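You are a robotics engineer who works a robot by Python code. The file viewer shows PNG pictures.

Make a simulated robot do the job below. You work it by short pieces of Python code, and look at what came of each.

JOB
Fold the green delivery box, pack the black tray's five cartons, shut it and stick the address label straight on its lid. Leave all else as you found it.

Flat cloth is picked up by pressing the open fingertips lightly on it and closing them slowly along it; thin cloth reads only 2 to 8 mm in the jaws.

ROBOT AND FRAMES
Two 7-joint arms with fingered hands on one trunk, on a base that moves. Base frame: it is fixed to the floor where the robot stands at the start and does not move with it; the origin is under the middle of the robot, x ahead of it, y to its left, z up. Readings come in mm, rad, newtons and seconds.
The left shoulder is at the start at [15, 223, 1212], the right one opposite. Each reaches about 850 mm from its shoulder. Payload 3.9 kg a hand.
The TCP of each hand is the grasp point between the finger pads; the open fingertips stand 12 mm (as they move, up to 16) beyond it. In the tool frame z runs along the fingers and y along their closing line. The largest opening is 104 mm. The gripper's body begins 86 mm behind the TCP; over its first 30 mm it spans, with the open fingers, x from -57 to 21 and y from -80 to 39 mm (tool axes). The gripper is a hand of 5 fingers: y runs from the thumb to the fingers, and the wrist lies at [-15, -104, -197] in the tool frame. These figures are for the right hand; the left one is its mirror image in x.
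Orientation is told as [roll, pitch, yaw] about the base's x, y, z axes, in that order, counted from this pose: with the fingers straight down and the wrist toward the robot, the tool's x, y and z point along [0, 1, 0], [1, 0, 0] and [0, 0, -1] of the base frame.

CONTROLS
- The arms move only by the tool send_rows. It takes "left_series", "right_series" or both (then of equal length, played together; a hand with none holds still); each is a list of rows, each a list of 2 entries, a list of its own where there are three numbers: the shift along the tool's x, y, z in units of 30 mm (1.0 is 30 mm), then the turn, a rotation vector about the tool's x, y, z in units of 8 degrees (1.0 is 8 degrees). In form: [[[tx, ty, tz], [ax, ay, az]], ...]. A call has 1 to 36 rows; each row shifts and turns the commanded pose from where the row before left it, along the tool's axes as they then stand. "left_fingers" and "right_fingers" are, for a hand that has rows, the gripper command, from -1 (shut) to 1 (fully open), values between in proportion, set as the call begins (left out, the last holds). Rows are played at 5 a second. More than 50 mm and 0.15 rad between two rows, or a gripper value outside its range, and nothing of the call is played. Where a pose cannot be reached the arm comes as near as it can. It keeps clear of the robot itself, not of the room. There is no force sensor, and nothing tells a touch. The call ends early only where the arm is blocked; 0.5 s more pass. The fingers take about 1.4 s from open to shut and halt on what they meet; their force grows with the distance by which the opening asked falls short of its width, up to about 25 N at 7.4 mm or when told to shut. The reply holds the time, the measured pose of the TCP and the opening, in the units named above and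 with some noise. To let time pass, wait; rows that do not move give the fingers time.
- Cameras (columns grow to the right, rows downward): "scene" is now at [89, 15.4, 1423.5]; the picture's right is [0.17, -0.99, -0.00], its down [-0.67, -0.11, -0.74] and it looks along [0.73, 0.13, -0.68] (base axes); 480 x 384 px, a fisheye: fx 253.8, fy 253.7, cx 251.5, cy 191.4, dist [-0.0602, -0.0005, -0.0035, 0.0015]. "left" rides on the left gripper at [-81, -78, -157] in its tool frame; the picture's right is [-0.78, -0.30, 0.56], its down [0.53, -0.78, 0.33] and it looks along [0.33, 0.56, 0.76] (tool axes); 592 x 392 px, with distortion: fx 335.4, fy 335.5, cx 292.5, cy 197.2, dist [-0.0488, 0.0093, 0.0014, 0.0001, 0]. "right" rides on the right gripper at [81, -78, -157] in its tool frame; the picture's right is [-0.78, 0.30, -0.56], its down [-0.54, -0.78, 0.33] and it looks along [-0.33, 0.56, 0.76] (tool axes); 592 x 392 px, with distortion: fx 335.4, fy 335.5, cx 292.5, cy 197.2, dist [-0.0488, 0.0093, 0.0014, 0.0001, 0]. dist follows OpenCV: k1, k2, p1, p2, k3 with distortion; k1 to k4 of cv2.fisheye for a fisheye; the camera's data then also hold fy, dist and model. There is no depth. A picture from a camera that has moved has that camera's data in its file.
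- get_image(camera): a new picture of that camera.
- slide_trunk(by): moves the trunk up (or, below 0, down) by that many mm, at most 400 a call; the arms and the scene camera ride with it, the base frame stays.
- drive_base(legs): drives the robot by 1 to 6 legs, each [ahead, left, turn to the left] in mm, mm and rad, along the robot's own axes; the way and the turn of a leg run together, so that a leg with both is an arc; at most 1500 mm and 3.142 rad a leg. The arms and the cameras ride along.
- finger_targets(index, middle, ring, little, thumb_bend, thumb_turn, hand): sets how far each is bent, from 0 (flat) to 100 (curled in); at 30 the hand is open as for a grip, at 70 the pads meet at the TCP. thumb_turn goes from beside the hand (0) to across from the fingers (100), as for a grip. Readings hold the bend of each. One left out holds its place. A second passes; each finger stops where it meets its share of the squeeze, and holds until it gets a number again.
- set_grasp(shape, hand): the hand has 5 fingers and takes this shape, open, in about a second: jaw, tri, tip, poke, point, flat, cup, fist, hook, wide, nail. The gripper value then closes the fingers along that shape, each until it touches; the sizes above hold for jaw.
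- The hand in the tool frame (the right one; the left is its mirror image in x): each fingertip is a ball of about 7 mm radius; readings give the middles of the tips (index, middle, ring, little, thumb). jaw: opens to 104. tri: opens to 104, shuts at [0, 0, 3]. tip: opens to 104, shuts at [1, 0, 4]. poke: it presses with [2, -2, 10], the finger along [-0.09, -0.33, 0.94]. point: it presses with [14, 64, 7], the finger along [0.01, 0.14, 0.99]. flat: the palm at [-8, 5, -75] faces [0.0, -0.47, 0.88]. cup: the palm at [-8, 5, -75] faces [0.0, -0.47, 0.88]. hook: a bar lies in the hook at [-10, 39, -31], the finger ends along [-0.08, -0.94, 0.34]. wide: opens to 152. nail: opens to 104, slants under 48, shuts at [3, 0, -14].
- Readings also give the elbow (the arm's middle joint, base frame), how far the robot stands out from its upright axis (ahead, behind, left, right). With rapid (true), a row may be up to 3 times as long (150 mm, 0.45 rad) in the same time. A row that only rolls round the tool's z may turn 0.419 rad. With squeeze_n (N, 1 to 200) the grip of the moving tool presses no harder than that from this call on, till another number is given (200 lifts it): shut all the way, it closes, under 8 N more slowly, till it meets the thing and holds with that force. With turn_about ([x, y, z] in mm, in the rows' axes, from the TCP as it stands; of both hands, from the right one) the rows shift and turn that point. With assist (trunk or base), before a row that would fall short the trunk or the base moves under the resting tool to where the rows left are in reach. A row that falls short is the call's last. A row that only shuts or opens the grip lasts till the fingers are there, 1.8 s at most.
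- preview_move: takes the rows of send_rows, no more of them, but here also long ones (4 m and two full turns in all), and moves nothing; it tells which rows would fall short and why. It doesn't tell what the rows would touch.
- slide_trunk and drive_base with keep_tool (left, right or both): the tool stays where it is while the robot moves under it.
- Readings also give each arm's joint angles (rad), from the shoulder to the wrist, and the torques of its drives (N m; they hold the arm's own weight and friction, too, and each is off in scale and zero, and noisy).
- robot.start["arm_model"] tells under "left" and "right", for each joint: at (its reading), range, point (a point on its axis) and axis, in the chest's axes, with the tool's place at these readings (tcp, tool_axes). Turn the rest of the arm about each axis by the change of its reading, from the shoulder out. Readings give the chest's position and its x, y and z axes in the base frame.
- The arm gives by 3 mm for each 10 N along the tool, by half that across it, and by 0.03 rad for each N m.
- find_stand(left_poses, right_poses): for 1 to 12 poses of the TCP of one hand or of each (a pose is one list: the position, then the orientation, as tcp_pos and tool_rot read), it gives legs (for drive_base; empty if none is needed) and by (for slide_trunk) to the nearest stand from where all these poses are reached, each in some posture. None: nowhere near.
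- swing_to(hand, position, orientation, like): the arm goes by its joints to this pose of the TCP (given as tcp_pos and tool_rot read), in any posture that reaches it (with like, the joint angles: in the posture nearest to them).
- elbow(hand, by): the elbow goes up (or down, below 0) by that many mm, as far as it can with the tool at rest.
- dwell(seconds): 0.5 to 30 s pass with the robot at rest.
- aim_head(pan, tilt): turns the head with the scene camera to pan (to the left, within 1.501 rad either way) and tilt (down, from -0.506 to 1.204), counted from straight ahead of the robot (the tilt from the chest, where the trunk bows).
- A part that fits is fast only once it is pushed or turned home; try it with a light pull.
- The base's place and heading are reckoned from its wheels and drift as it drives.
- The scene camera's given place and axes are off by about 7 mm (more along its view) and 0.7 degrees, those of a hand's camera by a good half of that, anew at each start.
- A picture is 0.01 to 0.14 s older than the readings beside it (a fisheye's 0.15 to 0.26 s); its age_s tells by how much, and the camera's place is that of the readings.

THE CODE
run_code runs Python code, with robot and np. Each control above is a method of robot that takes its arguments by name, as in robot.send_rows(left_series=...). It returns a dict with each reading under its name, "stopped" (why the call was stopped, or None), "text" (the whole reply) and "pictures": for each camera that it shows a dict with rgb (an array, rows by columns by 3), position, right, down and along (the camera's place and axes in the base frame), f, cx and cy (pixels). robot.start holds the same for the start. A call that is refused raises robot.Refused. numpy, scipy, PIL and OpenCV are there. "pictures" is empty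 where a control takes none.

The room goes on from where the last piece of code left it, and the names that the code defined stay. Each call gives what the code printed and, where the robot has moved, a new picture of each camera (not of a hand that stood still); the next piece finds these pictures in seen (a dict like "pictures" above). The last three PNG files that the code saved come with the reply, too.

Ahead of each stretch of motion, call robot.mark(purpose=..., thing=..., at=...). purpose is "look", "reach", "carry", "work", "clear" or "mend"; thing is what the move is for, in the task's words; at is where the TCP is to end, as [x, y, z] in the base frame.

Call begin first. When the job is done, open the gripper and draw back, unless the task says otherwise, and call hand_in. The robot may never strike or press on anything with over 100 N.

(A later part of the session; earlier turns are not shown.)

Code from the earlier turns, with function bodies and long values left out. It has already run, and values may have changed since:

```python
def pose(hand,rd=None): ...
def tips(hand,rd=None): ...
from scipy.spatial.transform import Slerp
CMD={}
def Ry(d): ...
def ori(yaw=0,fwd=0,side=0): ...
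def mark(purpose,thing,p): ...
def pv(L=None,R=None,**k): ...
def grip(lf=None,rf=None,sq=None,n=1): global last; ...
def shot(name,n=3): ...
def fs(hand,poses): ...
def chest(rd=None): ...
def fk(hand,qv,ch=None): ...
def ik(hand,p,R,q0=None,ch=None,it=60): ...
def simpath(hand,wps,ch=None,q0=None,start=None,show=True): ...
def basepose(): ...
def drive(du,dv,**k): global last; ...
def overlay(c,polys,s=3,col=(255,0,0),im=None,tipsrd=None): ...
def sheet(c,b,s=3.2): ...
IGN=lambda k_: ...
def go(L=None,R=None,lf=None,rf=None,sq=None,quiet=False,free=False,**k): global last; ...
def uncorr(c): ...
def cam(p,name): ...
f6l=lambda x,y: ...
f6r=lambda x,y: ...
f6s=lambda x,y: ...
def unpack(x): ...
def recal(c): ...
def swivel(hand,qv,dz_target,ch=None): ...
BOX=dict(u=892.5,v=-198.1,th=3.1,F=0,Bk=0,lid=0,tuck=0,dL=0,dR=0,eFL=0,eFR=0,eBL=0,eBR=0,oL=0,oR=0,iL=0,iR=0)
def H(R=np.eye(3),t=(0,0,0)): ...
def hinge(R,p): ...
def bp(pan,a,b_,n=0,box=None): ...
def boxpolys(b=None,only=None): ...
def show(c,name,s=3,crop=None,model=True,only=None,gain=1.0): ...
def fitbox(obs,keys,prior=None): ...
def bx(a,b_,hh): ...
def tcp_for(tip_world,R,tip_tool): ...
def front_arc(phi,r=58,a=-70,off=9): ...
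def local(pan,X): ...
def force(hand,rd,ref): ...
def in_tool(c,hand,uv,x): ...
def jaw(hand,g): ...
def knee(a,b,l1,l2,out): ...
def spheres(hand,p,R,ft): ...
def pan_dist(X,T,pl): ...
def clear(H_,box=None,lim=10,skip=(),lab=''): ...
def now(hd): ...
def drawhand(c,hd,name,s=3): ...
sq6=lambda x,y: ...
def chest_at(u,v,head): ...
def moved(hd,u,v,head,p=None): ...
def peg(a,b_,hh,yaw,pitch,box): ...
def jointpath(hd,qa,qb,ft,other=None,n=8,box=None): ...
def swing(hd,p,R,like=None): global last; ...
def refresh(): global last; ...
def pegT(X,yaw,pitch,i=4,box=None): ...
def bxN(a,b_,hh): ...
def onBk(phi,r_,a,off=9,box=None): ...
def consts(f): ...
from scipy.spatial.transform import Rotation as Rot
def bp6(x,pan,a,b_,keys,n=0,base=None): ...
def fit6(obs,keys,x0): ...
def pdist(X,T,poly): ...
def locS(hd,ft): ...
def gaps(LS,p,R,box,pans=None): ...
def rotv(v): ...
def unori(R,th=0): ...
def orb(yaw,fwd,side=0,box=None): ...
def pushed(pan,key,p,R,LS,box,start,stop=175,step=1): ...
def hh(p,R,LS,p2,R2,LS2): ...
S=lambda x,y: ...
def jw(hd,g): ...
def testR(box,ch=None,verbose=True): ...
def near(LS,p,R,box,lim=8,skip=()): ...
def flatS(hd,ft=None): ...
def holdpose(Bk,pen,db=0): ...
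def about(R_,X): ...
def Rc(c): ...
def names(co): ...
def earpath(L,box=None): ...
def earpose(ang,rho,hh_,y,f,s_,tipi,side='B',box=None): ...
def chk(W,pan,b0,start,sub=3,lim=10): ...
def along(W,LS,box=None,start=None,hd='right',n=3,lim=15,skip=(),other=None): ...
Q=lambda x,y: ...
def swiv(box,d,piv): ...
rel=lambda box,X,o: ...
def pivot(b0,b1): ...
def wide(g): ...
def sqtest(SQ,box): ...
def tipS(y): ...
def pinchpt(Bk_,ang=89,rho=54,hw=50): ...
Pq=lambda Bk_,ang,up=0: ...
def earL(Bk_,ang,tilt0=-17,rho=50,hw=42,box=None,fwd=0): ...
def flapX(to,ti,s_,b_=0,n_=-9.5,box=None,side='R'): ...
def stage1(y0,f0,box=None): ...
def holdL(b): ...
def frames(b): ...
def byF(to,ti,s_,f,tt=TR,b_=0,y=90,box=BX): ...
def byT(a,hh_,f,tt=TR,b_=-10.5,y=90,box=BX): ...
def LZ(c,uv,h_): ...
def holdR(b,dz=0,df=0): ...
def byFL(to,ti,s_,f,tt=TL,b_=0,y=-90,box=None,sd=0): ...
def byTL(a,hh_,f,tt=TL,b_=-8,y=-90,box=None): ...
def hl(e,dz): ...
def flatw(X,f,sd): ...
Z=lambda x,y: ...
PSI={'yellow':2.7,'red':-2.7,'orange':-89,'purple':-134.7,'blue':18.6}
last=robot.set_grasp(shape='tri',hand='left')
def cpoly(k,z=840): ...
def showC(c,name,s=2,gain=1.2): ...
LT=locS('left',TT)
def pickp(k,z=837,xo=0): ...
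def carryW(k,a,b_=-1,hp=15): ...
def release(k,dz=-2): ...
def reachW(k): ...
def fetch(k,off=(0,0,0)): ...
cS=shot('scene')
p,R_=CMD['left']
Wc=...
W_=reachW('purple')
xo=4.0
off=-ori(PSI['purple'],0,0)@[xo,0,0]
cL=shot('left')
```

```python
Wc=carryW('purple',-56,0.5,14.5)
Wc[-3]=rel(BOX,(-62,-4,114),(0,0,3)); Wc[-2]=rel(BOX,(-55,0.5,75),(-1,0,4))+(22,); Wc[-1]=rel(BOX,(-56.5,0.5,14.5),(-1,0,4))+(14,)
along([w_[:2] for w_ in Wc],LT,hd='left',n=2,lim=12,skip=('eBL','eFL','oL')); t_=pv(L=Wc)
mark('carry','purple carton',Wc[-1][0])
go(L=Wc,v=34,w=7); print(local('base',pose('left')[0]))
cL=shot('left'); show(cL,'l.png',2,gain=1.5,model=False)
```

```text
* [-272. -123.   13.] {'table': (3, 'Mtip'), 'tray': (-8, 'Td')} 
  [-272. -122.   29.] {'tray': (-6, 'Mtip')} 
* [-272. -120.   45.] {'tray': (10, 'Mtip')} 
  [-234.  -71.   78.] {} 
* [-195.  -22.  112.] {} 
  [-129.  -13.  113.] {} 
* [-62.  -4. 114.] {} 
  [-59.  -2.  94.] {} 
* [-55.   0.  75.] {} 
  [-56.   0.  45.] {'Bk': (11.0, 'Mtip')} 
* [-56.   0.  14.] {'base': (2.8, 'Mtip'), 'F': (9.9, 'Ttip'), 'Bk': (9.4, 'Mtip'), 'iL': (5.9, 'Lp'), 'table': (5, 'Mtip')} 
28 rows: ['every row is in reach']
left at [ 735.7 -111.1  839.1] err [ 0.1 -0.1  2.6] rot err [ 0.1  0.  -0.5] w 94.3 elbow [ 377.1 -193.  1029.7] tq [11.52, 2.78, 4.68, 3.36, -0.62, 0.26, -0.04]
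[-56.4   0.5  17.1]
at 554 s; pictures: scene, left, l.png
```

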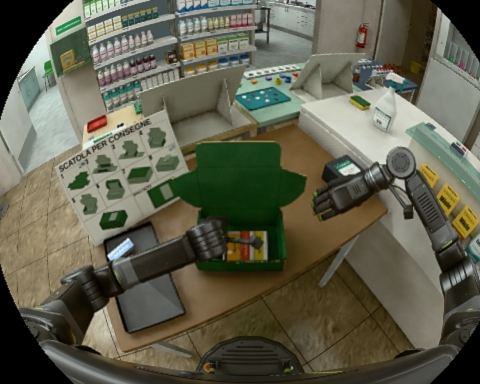

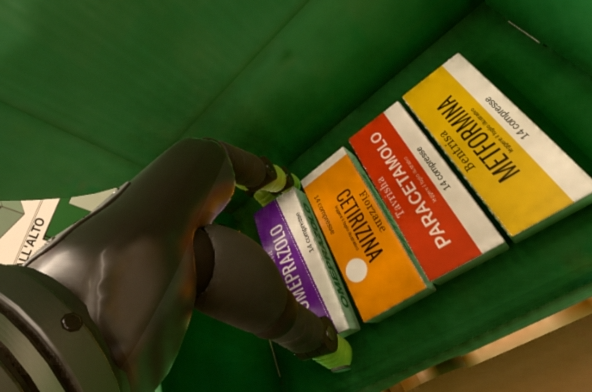

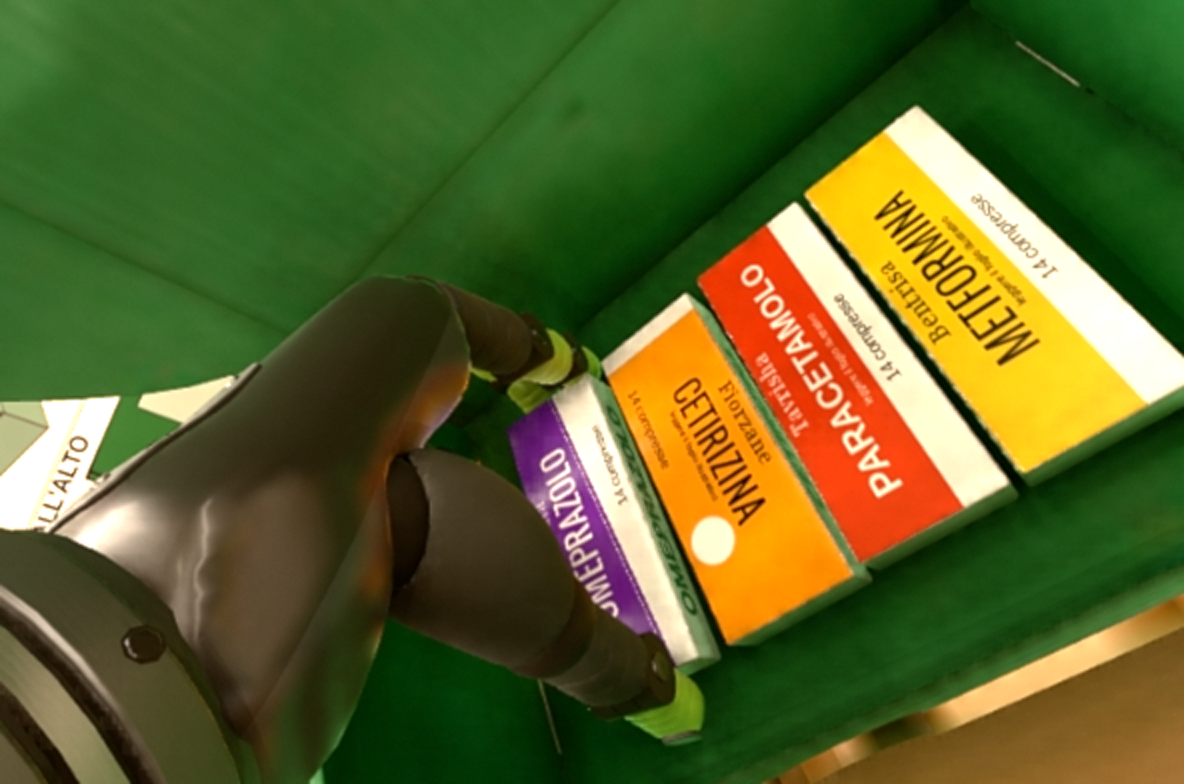

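```python
release('purple',-1.5)
W_=reachW('blue'); W_[0]=rel(BOX,(-54,0,78),(0,0,4))+(22,); W_[1]=rel(BOX,(-64,-4,106),(0,0,2))
W_[-1]=(W_[-1][0]+[1,0,-1.8],)+W_[-1][1:]
along([w_[:2] for w_ in W_],LT,hd='left',n=1,lim=12,skip=('eBL','eFL','oL'))
mark('reach','blue carton',W_[-1][0])
go(L=W_[:1],v=30,quiet=True); go(L=W_[1:],lf=0.1,v=34,w=7)
e=pose('left')[0]-W_[-1][0]
if abs(e[2])<4: grip(lf=-1,sq=10); print(last['left_fingertips'])
cL=shot('left'); cS=shot('scene'); showC(cL,'l.png'); show(cS,'s.png',5,(80,130,340,340),gain=1.3,model=False)
```

```text
left at [ 734.4 -111.6  835.9] err [-1.3 -0.5  0.9] rot err [ 0.1  0.  -0.4] w 96.8 elbow [ 374.4 -194.7 1031.8] tq [12.31, 2.19, 4.6, 3.75, -0.69, 0.23, 0.07]
* [-56.   0.  13.] {'base': (1.3, 'Mtip'), 'F': (9.7, 'Ttip'), 'Bk': (9.3, 'Mtip'), 'iL': (5.8, 'Lp'), 'table': (4, 'Mtip')} 
* [-54.   0.  78.] {} 
* [-64.  -4. 106.] {} 
* [-190.  -22.  108.] {} 
* [-374.  -40.   51.] {} 
* [-373.  -39.   13.] {'table': (3, 'Mtip'), 'tray': (-8, 'Td'), 'STAND': (31, 'Itip')} 
left at [439.5   7.6 836. ] err [-0.8 -0.9  0.8] rot err [-0.1  0.3 -0.2] w 56.9 elbow [ 191.6 -223.2 1101.6] tq [8.66, 10.72, 4.67, 2.36, -0.8, -0.17, -0.02]
left at [439.4   7.9 836.2] err [-0.9 -0.6  1. ] rot err [-0.   0.3 -0.2] w 32.4 elbow [ 191.6 -223.2 1101.6] tq [8.16, 11.29, 5.22, 2.73, -0.58, -0.17, 0.05]
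[[-9.1, 21.8, 3.5], [9.1, 22.5, 4.1], [25.5, -6.5, -54.1], [35.5, -7.7, -60.8], [-0.3, -26.9, 2.8]]
at 567 s; pictures: scene, left, l.png, s.png
```

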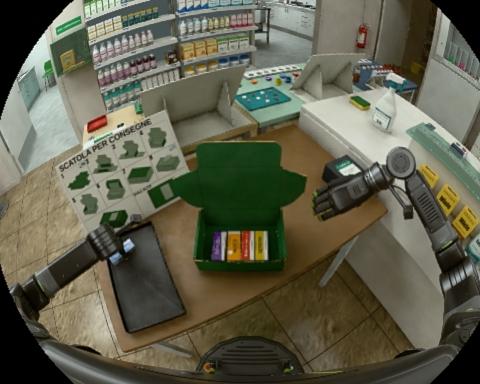

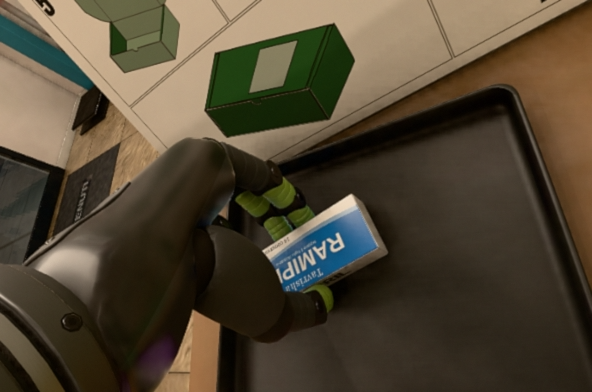

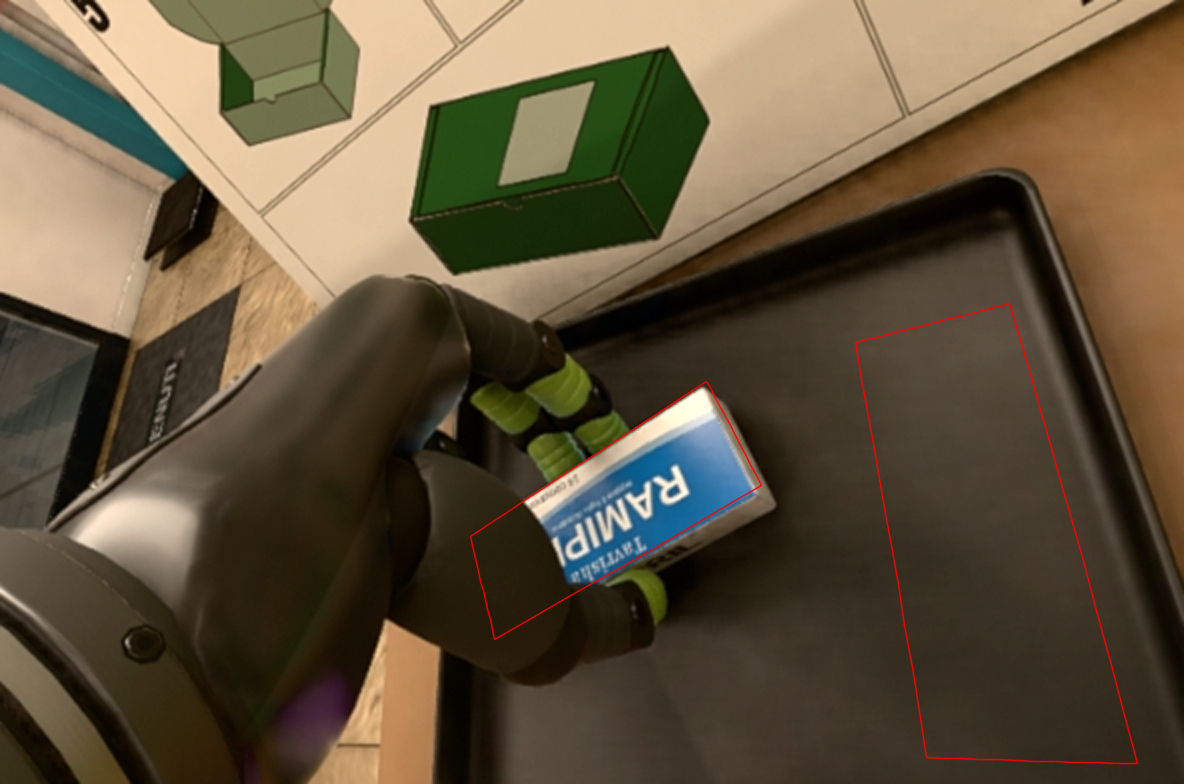

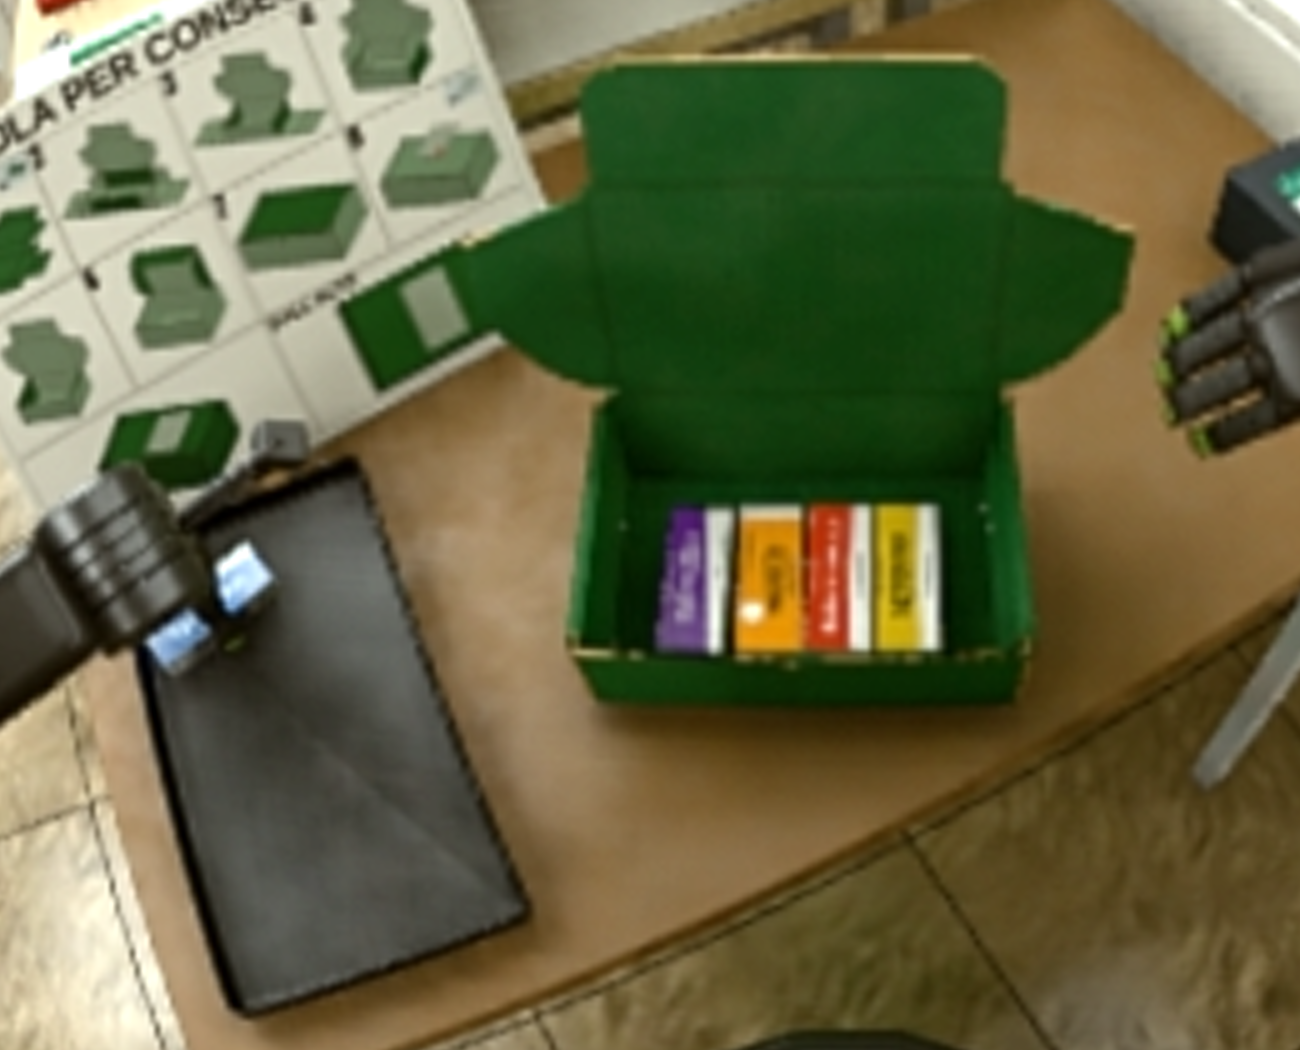

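```python
Wc=carryW('blue',0,4,27.5); Wc[1]=rel(BOX,(-205,-25,112),(10,0,0))
t_=pv(L=Wc); mark('carry','blue carton',Wc[-1][0])
go(L=Wc,v=34,w=7); print(local('base',pose('left')[0]))
grip(lf=-0.05)
cL=shot('left'); cR=shot('right'); show(cL,'l.png',2,gain=1.5,model=False); show(cR,'r.png',2,gain=1.5)
```

```text
22 rows: ['every row is in reach']
left at [ 786.7 -136.9  850.6] err [ 0.  -1.3  1.1] rot err [-0.2 -0.  -0.3] w 32.6 elbow [ 417.1 -198.6 1021. ] tq [11.17, 0.4, 3.89, 3.01, -0.62, 0.27, 0.08]
[ 0.7  2.9 28.6]
left at [ 786.9 -137.4  850.5] err [ 0.2 -1.9  1. ] rot err [-0.1 -0.1 -0.3] w 53.2 elbow [ 415.8 -200.1 1021.5] tq [11.22, 1.19, 3.55, 3.22, -0.47, 0.16, 0.05]
at 573 s; pictures: scene, left, l.png, r.png
```

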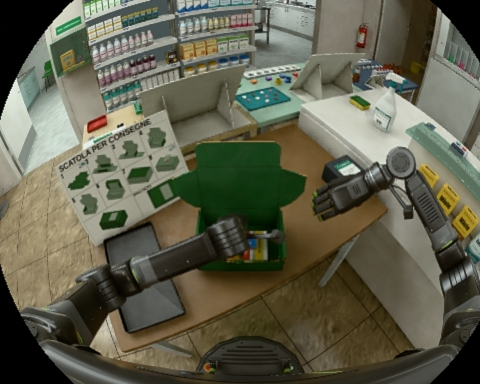

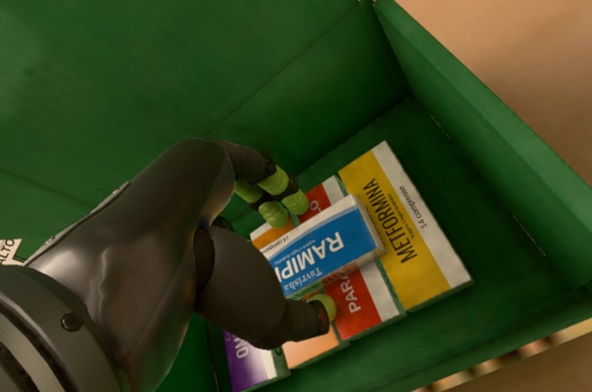

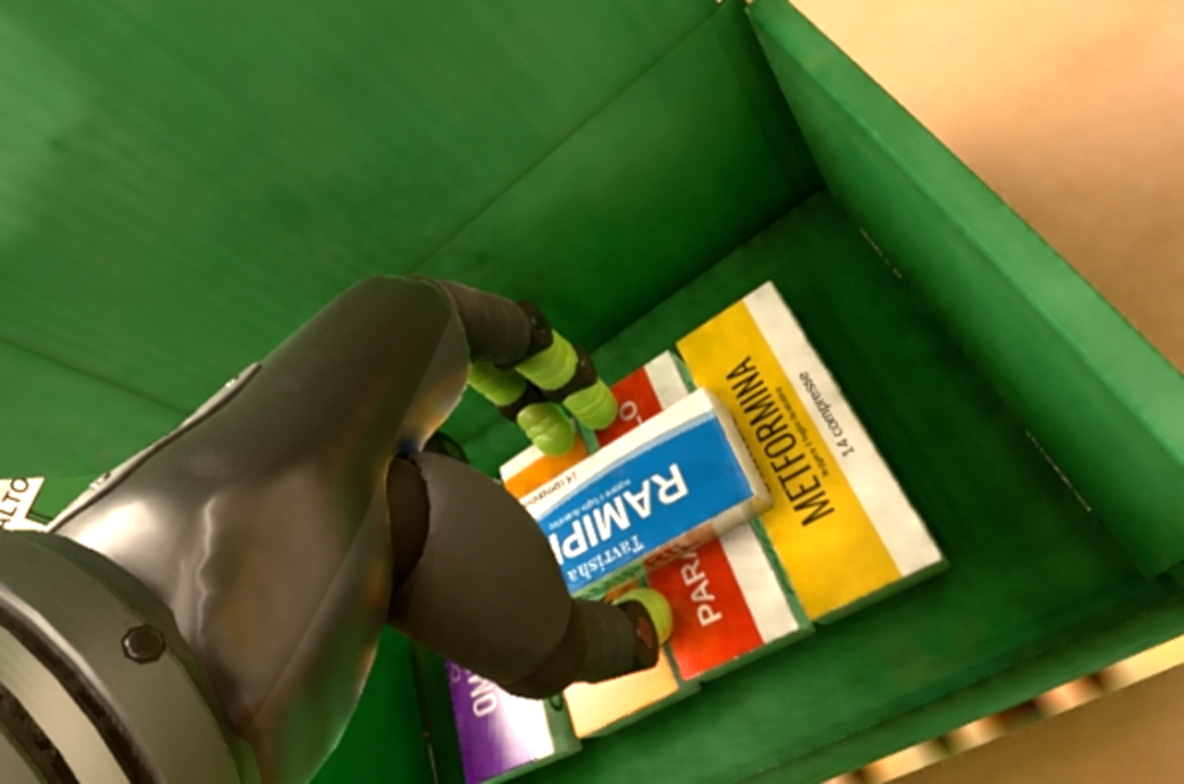

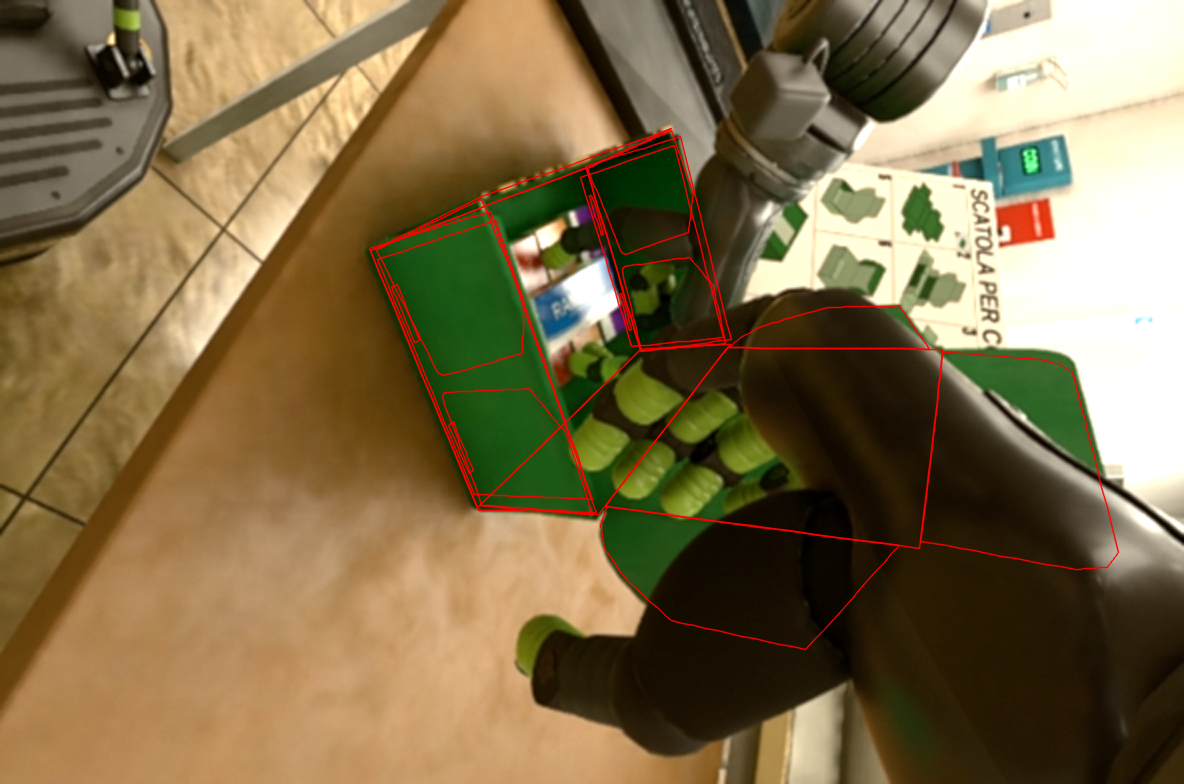

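```python
TTR=np.array([[9,8.5,3.5],[-9,8.5,4],[-25,-7.3,-54],[-36.5,-8,-61],[0,-9,2.5]]); LTRs=locS('right',TTR); LTLs=locS('left',TTR*[-1,1,1])
def triT(g,hd):
    t=TTR.copy(); w_=52*(g+1); t[:2,1]=7+w_/2; t[4,1]=-7.5-w_/2; return t*([1,1,1] if hd=='right' else [-1,1,1])
def dust(sd,dl,lid,d=48,r=104,s0=30,eps=0,back=0,box=None):
    sg=1 if sd=='R' else -1; b=dict(box or BOX,lid=lid); b['d'+sd]=dl; T=frames(b)['d'+sd]; b2=dict(b); b2['d'+sd]=dl+eps; Rf=frames(b2)['d'+sd][:3,:3]
    y=Rf[:,2]; z=-np.cos(np.radians(s0))*Rf[:,1]-np.sin(np.radians(s0))*sg*Rf[:,0]; R_=np.c_[np.cross(y,z),y,z]
    X=(T@[sg*(106.8+d),155+r,0,1])[:3]; return (X-R_@[0,0,3+back],R_),b
for s0 in(20,35):
  for sd,hd,LS in(('R','right',LTRs),('L','left',LTLs)):
    W_=[];print('---',hd,s0)
    for dl,lid,eps in((10,-4,15),(35,-4,8),(65,-2,0),(93,2,0),(93,28,0),(93,55,0)):
        w_,b=dust(sd,dl,lid,s0=s0,eps=eps); W_.append(w_); print(dl,lid,local('base',w_[0]).round(),near(LS,*w_,b,15,skip=('d'+sd,)))
    simpath(hd,W_,q0=last[hd+'_joint angles']); pv(**{sd:W_})
```

```text
--- right 20
10 -4 [155.  84. 186.] {}
35 -4 [147.  65. 188.] {}
65 -2 [128.  45. 189.] {}
93 2 [104.  33. 187.] {}
93 28 [104.  -9. 155.] {}
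93 55 [104. -34. 106.] {}
right [ 961.3 -141.1 1008. ] err 0/0 worst 0 elbow [ 999. -393. 1193.] wrist [1088. -103. 1188.] q [1.29, 0.24, -1.04, 0.6, 1.77, -1.96, -2.36]
right [ 944.7 -153.9 1010.4] err 0/0 worst 0 elbow [1038. -452. 1159.] wrist [1072. -153. 1195.] q [1.14, 0.44, -0.96, 1.07, 1.81, -1.72, -1.89]
right [ 918.1 -161.9 1011.2] err 0/0 worst 0 elbow [1060. -503. 1139.] wrist [1026. -208. 1201.] q [1.03, 0.59, -0.94, 1.48, 1.69, -1.39, -1.39]
right [ 891.9 -161.1 1008.6] err 0/0 worst 0 elbow [1067. -531. 1130.] wrist [ 953. -259. 1200.] q [0.96, 0.67, -1.0, 1.84, 1.25, -1.12, -0.67]
right [ 871.1 -198.1  977. ] err 0/0 worst 0 elbow [1060. -615. 1088.] wrist [ 894. -364. 1125.] q [0.63, 0.81, -1.04, 2.19, 0.54, -0.82, -0.5]
right [ 859.  -219.8  928.1] err 0/0 worst 0 elbow [ 977. -710. 1015.] wrist [ 857. -432.  999.] q [0.05, 0.7, -0.84, 2.11, -0.42, -0.38, -0.41]
29 rows: ['every row is in reach']
--- left 20
10 -4 [-155.   84.  186.] {}
35 -4 [-147.   65.  188.] {}
65 -2 [-128.   45.  189.] {}
93 2 [-104.   33.  187.] {}
93 28 [-104.   -9.  155.] {}
93 55 [-104.  -34.  106.] {}
left [ 690.7   10.4 1008. ] err 0/0 worst 0 elbow [ 466.  -97. 1212.] wrist [ 656.  138. 1188.] q [1.35, 0.37, -1.3, 0.62, 2.01, -1.92, -2.44]
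left [ 688.4  -10.5 1010.4] err 0/0 worst 0 elbow [ 388.  -94. 1197.] wrist [ 623.   98. 1195.] q [1.27, 0.6, -1.25, 1.07, 2.06, -1.63, -2.0]
left [ 695.5  -37.3 1011.2] err 0/0 worst 0 elbow [ 327. -103. 1195.] wrist [ 599.   31. 1201.] q [1.21, 0.79, -1.25, 1.49, 1.96, -1.24, -1.52]
left [ 709.9  -59.3 1008.6] err 0/0 worst 0 elbow [ 296. -110. 1205.] wrist [ 594.  -58. 1200.] q [1.23, 0.89, -1.37, 1.86, 1.49, -0.87, -0.73]
left [689.2 -96.3 977. ] err 0/0 worst 0 elbow [ 235. -152. 1165.] wrist [ 535. -163. 1125.] q [0.9, 1.05, -1.35, 2.21, 0.51, -0.59, -0.3]
left [ 677.1 -118.   928.1] err 0/0 worst 0 elbow [ 203. -260. 1063.] wrist [ 497. -231.  999.] q [0.1, 0.91, -0.91, 2.12, -0.75, -0.35, 0.08]
47 rows: ['every row is in reach']
--- right 35
10 -4 [156.  84. 186.] {}
35 -4 [147.  65. 188.] {}
65 -2 [128.  45. 189.] {}
93 2 [104.  32. 186.] {}
93 28 [104. -10. 154.] {}
93 55 [104. -34. 105.] {'F': (12.8, 'Ip')}
right [ 961.6 -141.7 1007.7] err 0/0 worst 0 elbow [1016. -430. 1149.] wrist [1115. -145. 1170.] q [1.11, 0.34, -0.74, 0.8, 1.72, -1.92, -2.41]
right [ 944.9 -154.6 1010.1] err 0/0 worst 0 elbow [1035. -491. 1108.] wrist [1085. -201. 1178.] q [0.92, 0.49, -0.66, 1.26, 1.71, -1.66, -1.98]
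right [ 918.  -162.6 1010.9] err 0/0 worst 0 elbow [1041. -543. 1083.] wrist [1022. -258. 1185.] q [0.76, 0.59, -0.64, 1.68, 1.5, -1.34, -1.5]
right [ 891.5 -161.7 1008.2] err 0/0 worst 0 elbow [1026. -559. 1058.] wrist [ 927. -300. 1180.] q [0.64, 0.58, -0.71, 2.01, 0.89, -1.18, -0.79]
right [ 870.9 -198.5  976.4] err 0/0 worst 0 elbow [ 990. -665. 1015.] wrist [ 875. -394. 1086.] q [0.21, 0.66, -0.72, 2.22, 0.28, -0.74, -0.82]
right [ 858.9 -219.9  927.3] err 0/0 worst 0 elbow [ 873. -743.  976.] wrist [ 848. -442.  949.] q [-0.24, 0.43, -0.52, 1.97, -0.33, 0.01, -0.94]
28 rows: ['every row is in reach']
--- left 35
10 -4 [-156.   84.  186.] {}
35 -4 [-147.   65.  188.] {}
65 -2 [-128.   45.  189.] {}
93 2 [-104.   32.  186.] {}
93 28 [-104.  -10.  154.] {}
93 55 [-104.  -34.  105.] {'F': (12.8, 'Ip'), 'table': (-1, 'cam'), 'tray': (-27, 'cam')}
left [ 690.    10.4 1007.7] err 0/0 worst 0 elbow [ 415.  -93. 1202.] wrist [ 607.  140. 1170.] q [1.3, 0.52, -1.32, 0.78, 2.21, -1.77, -2.57]
left [ 687.7  -10.7 1010.1] err 0/0 worst 0 elbow [ 336. -101. 1196.] wrist [ 575.   85. 1178.] q [1.23, 0.76, -1.3, 1.25, 2.21, -1.39, -2.19]
left [ 695.   -37.8 1010.9] err 0/0 worst 0 elbow [ 281. -115. 1206.] wrist [ 559.    1. 1185.] q [1.22, 0.94, -1.36, 1.68, 2.01, -0.92, -1.69]
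left [ 709.6  -59.9 1008.2] err 0/0 worst 0 elbow [ 272. -117. 1217.] wrist [ 573. -102. 1180.] q [1.28, 0.97, -1.53, 2.03, 1.09, -0.64, -0.51]
left [689.  -96.8 976.4] err 0/0 worst 0 elbow [ 223. -173. 1139.] wrist [ 520. -195. 1086.] q [0.69, 1.05, -1.31, 2.24, -0.1, -0.56, -0.05]
left [ 677.1 -118.1  927.3] err 0/0 worst 0 elbow [ 208. -292. 1039.] wrist [ 493. -244.  949.] q [-0.02, 0.82, -0.87, 1.99, -1.69, -0.38, 0.72]
47 rows: ['every row is in reach']
at 573 s; pictures: scene
```

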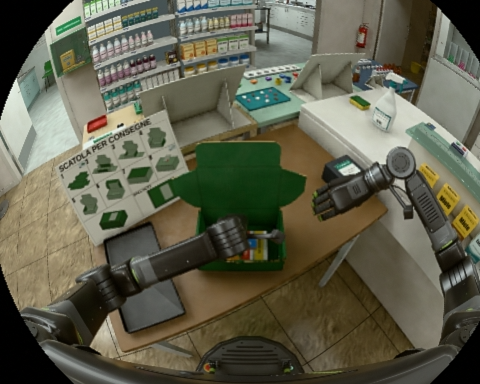

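```python
S0=23
LOl=locS('left',triT(-0.05,'left')); LOr=locS('right',triT(-0.05,'right'))
preL,_=dust('L',8,-4,s0=S0,eps=18,back=48); gL_,_=dust('L',8,-4,s0=S0,eps=18)
preR,_=dust('R',5,-4,s0=S0,eps=20,back=48); gR_,_=dust('R',5,-4,s0=S0,eps=20)
print(unori(preL[1],BOX['th']),unori(preR[1],BOX['th']))
Wl=[rel(BOX,(0,0,85),(0,0,0))+(24,),rel(BOX,(-50,-15,135),(-25,0,3)),rel(BOX,(-150,0,215),(-90,0,15)),(preL[0]+[0,0,12]+frames(BOX)['base'][:3,:3]@[-6,-20,0],Slerp([0,1],Rot.from_matrix([orb(-90,0,15),preL[1]]))(0.8).as_matrix()),preL,gL_]
along([w_[:2] for w_ in Wl],LOl,hd='left',n=3,lim=22,skip=('eBL','eFL','oL','base'))
Wr=[CMD['right'],rel(BOX,(215,20,190),(122,0,-24)),rel(BOX,(195,45,228),(135,0,-23)),(preR[0]+[0,0,8]+frames(BOX)['base'][:3,:3]@[4,-10,0],preR[1]),preR,gR_]
along(Wr[1:],LOr,hd='right',n=2,lim=22)
simpath('left',Wl,q0=last['left_joint angles']); simpath('right',Wr[1:],q0=last['right_joint angles']); pv(L=Wl,R=Wr);
```

```text
[206.2   6.3  19.9] [154.8   6.4 -20. ]
* [ 0.  4. 28.] {'Bk': (17.6, 'Mp'), 'lid': (21.4, 'Mp'), 'table': (18, 'Mtip')} 
  [ 0.  3. 47.] {'Bk': (20.2, 'Mp'), 'lid': (20.1, 'Mp')} 
  [-0.  1. 66.] {} 
* [ 0. -0. 85.] {} 
  [-17.  -5. 102.] {} 
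  [-33. -10. 118.] {} 
* [-50. -15. 135.] {} 
  [-83. -10. 162.] {} 
  [-117.   -5.  188.] {} 
* [-150.    0.  215.] {} 
  [-159.   21.  224.] {} 
  [-169.   42.  233.] {} 
* [-178.   63.  243.] {} 
  [-176.   70.  239.] {} 
  [-174.   77.  235.] {} 
* [-172.   83.  231.] {} 
  [-167.   84.  216.] {} 
  [-161.   85.  201.] {'dL': (18.1, 'Ttip')} 
* [-155.   86.  186.] {'lid': (20.5, 'Lp'), 'dL': (20.1, 'Ttip')} 
* [225.  10. 160.] {} 
  [220.  15. 175.] {} 
* [215.  20. 190.] {} 
  [205.  32. 209.] {} 
* [195.  45. 228.] {} 
  [186.  61. 233.] {} 
* [177.  76. 238.] {} 
  [175.  81. 234.] {} 
* [173.  86. 230.] {} 
  [164.  87. 208.] {'dR': (15.3, 'Ttip')} 
* [156.  89. 185.] {'lid': (19.7, 'Lp'), 'tuck': (21.3, 'Lp'), 'dR': (15.8, 'Td')} 
left [ 784.7 -139.1  907. ] err 0/0 worst 0 elbow [ 427. -187. 1037.] wrist [ 721. -223. 1104.] q [0.69, 0.33, -1.11, 1.87, 0.18, -1.59, 1.14]
left [ 733.8 -127.7  957. ] err 0/0 worst 0 elbow [ 354. -151. 1082.] wrist [ 646. -185. 1155.] q [0.78, 0.6, -1.06, 2.08, 0.52, -1.41, 0.75]
left [ 653.8  -65.8 1037. ] err 0/0 worst 0 elbow [ 258. -132. 1182.] wrist [ 545.  -47. 1231.] q [1.02, 0.99, -1.0, 1.92, 1.61, -1.12, -0.86]
left [ 660.1    3.2 1064.6] err 0/0 worst 0 elbow [ 379.  -94. 1198.] wrist [ 592.  116. 1245.] q [1.25, 0.63, -1.01, 1.07, 1.98, -1.83, -2.02]
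left [ 675.1   17.7 1052.6] err 0/0 worst 0 elbow [ 436.  -89. 1229.] wrist [ 629.  145. 1231.] q [1.4, 0.47, -1.28, 0.73, 2.08, -1.94, -2.38]
left [ 691.2   11.9 1007.7] err 0/0 worst 0 elbow [ 454.  -95. 1210.] wrist [ 645.  139. 1186.] q [1.34, 0.41, -1.3, 0.66, 2.05, -1.88, -2.45]
right [ 982.1 -226.6 1012. ] err 0/0 worst 0 elbow [1064. -574. 1103.] wrist [1090. -288. 1198.] q [0.76, 0.72, -0.57, 1.62, 1.65, -1.57, -1.67]
right [ 976.9 -195.1 1050. ] err 0/0 worst 0 elbow [1058. -509. 1131.] wrist [1095. -228. 1237.] q [0.98, 0.59, -0.65, 1.4, 1.7, -1.78, -1.82]
right [ 976.1 -159.  1060.2] err 0/0 worst 0 elbow [1037. -424. 1219.] wrist [1109. -130. 1238.] q [1.37, 0.4, -1.17, 0.79, 2.01, -1.93, -2.28]
right [ 977.5 -148.3 1052.2] err 0/0 worst 0 elbow [1025. -410. 1221.] wrist [1110. -119. 1230.] q [1.38, 0.34, -1.19, 0.68, 1.99, -1.94, -2.34]
right [ 963.8 -137.8 1007.4] err 0/0 worst 0 elbow [1008. -398. 1203.] wrist [1096. -109. 1185.] q [1.33, 0.28, -1.21, 0.6, 1.96, -1.89, -2.41]
31 rows: ['every row is in reach']
at 573 s; pictures: scene
```

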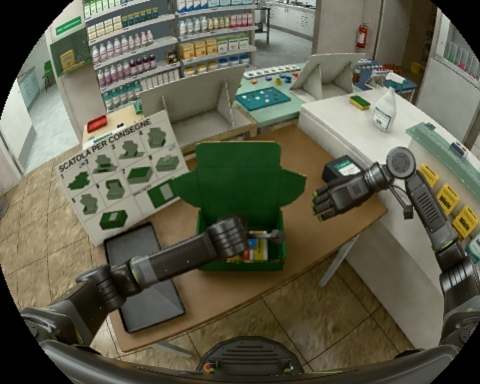

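```python
mark('reach','dust flaps of the lid',gR_[0])
last=robot.set_grasp(shape='tri',hand='right')
go(L=Wl[:-1]+[gL_+(16,)],R=Wr[:-1]+[gR_+(16,)],lf=-0.05,rf=-0.05,v=32,w=7.5)
cS=shot('scene'); cL=shot('left'); cR=shot('right')
show(cS,'s.png',5,(110,100,370,300),gain=1.3); show(cL,'l.png',2,gain=1.5); show(cR,'r.png',2,gain=1.5)
print([local('dL',t).round().tolist() for t in tips('left')],[local('dR',t).round().tolist() for t in tips('right')])
```

```text
left at [ 690.6   11.3 1009.9] err [-0.6 -0.6  2.2] rot err [-0.   0.2 -0.3] w 48.6 elbow [ 450.6  -97.8 1193.4] tq [18.99, 2.56, 4.16, 1.71, 0.75, -0.36, 0.07]
right at [ 964.9 -138.1 1009.5] err [ 1.1 -0.3  2.1] rot err [ 0.2 -0.1 -0.3] w 48.4 elbow [1009.1 -406.5 1193.4] tq [26.52, 0.7, 5.29, 2.81, 0.93, -0.31, 0.0]
[[-153.0, 256.0, 35.0], [-138.0, 263.0, 31.0], [-157.0, 325.0, -3.0], [-150.0, 334.0, -7.0], [-167.0, 261.0, -27.0]] [[149.0, 257.0, 36.0], [135.0, 263.0, 29.0], [158.0, 324.0, -1.0], [151.0, 336.0, -6.0], [169.0, 262.0, -26.0]]
at 581 s; pictures: scene, right, left, s.png, l.png, r.png
```

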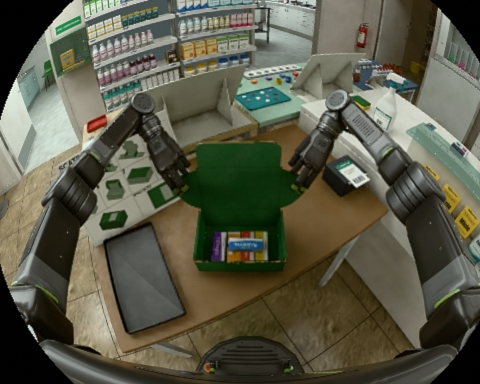

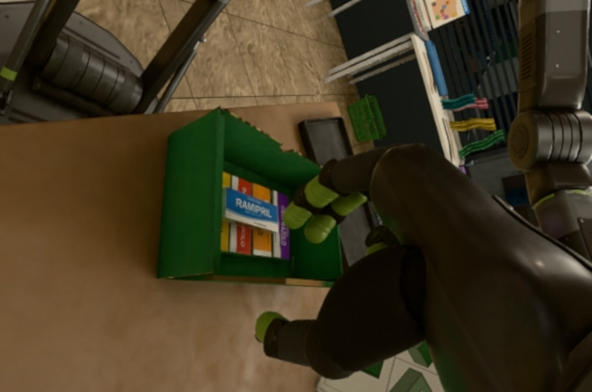

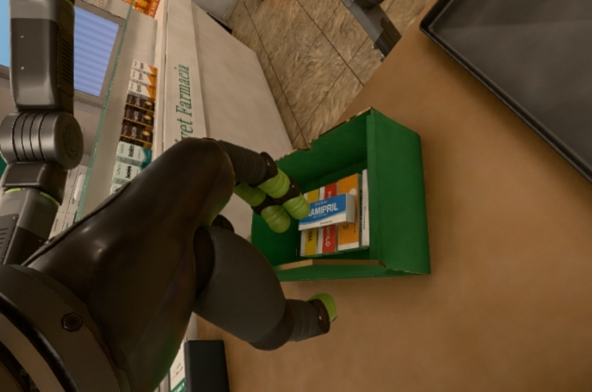

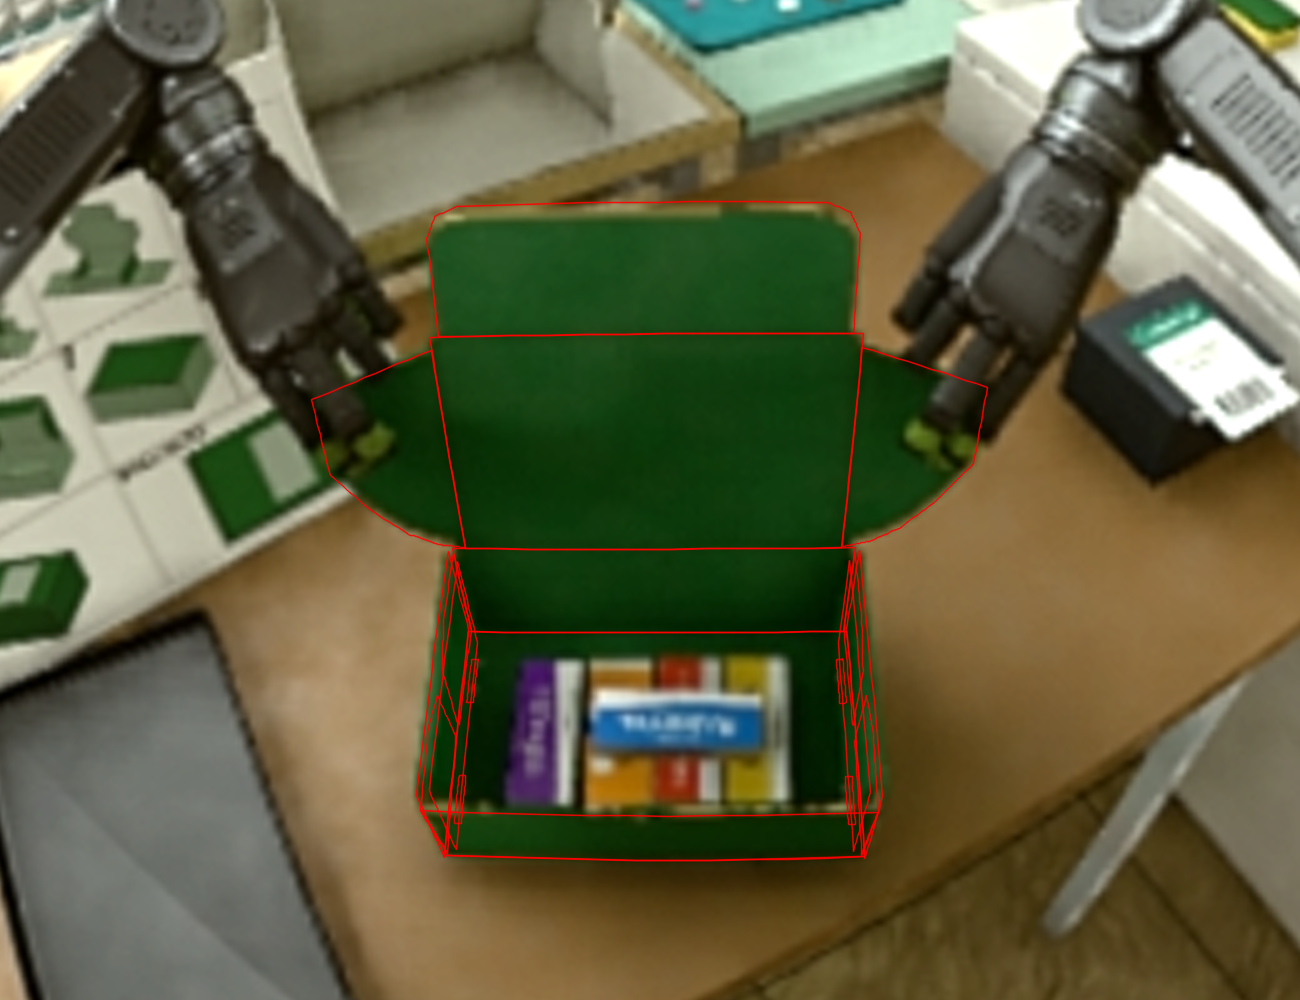

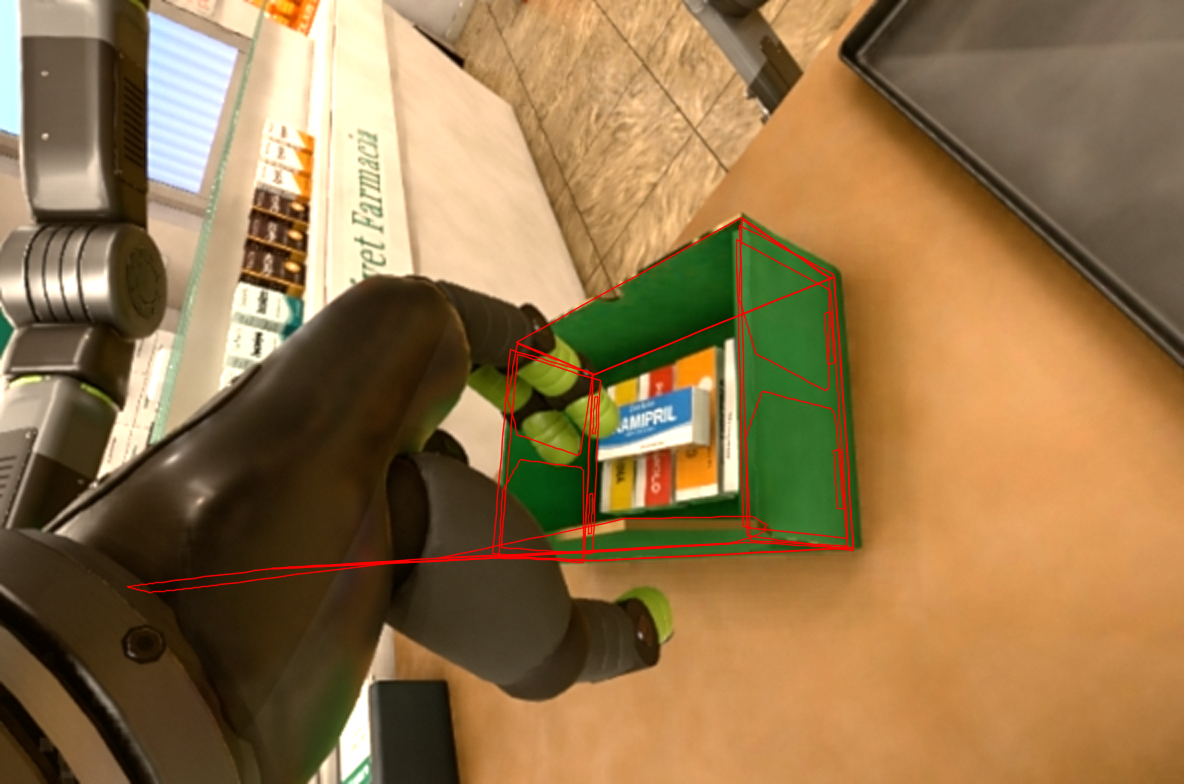

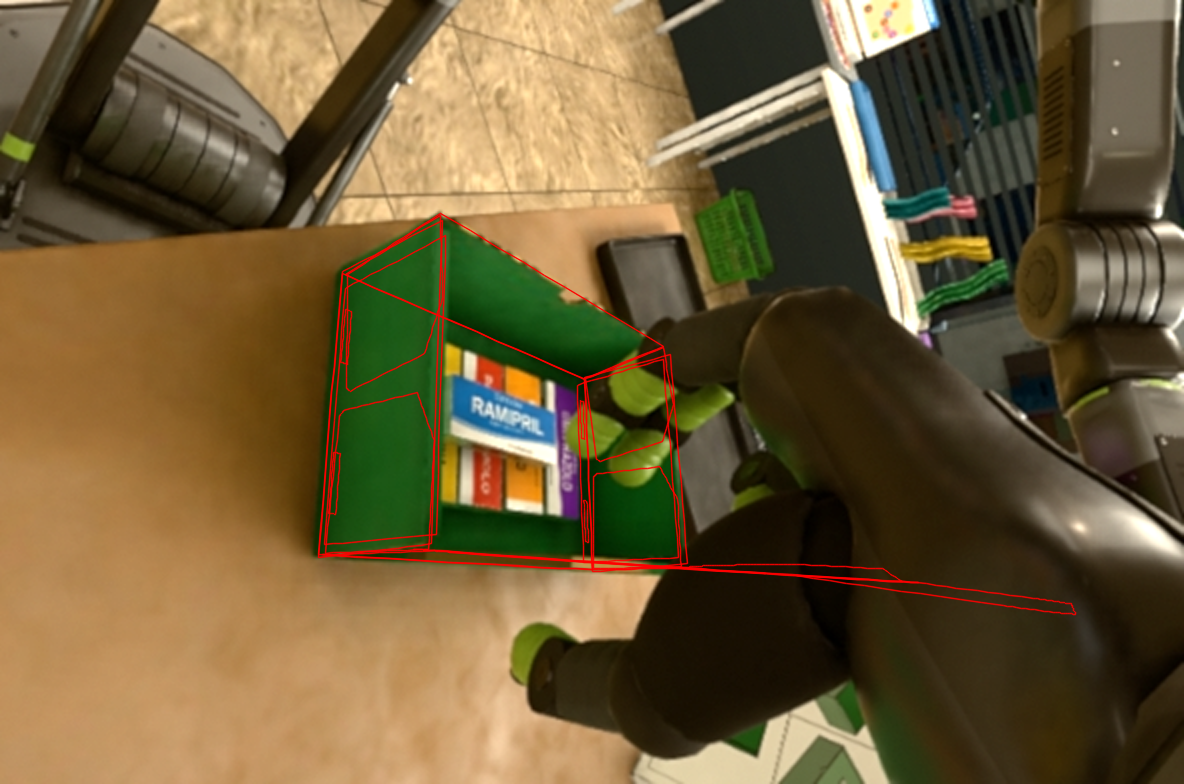

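```python
mark('reach','dust flaps of the lid',gR_[0])
grip(lf=-1,rf=-1,sq=14); print(last['left_fingertips'],last['right_fingertips'])
cS=shot('scene'); cL=shot('left'); cR=shot('right')
show(cS,'s.png',5,(110,100,370,300),gain=1.3); show(cL,'l.png',2,gain=1.5); show(cR,'r.png',2,gain=1.5)
```

```text
left at [ 690.5   11.1 1009.5] err [-0.7 -0.8  1.8] rot err [ 0.   0.2 -0.4] w 3.2 elbow [ 452.1  -97.6 1192.1] tq [19.8, 2.59, 4.06, 1.66, 0.67, -0.28, 0.06]
right at [ 964.9 -138.1 1009.2] err [ 1.1 -0.3  1.8] rot err [ 0.2 -0.1 -0.2] w 1.6 elbow [1009.2 -401.8 1193. ] tq [27.94, 0.38, 5.7, 3.17, 0.94, -0.34, 0.02]
[[-5.9, 2.4, 1.4], [10.9, 5.1, 4.1], [25.8, -5.6, -62.2], [36.1, -8.7, -68.0], [1.0, -9.8, 3.0]] [[8.1, 0.4, 3.5], [-8.3, 5.9, 2.8], [-25.0, -7.7, -59.8], [-36.1, -7.5, -66.0], [-0.3, -9.9, 1.5]]
at 584 s; pictures: scene, right, left, s.png, l.png, r.png
```

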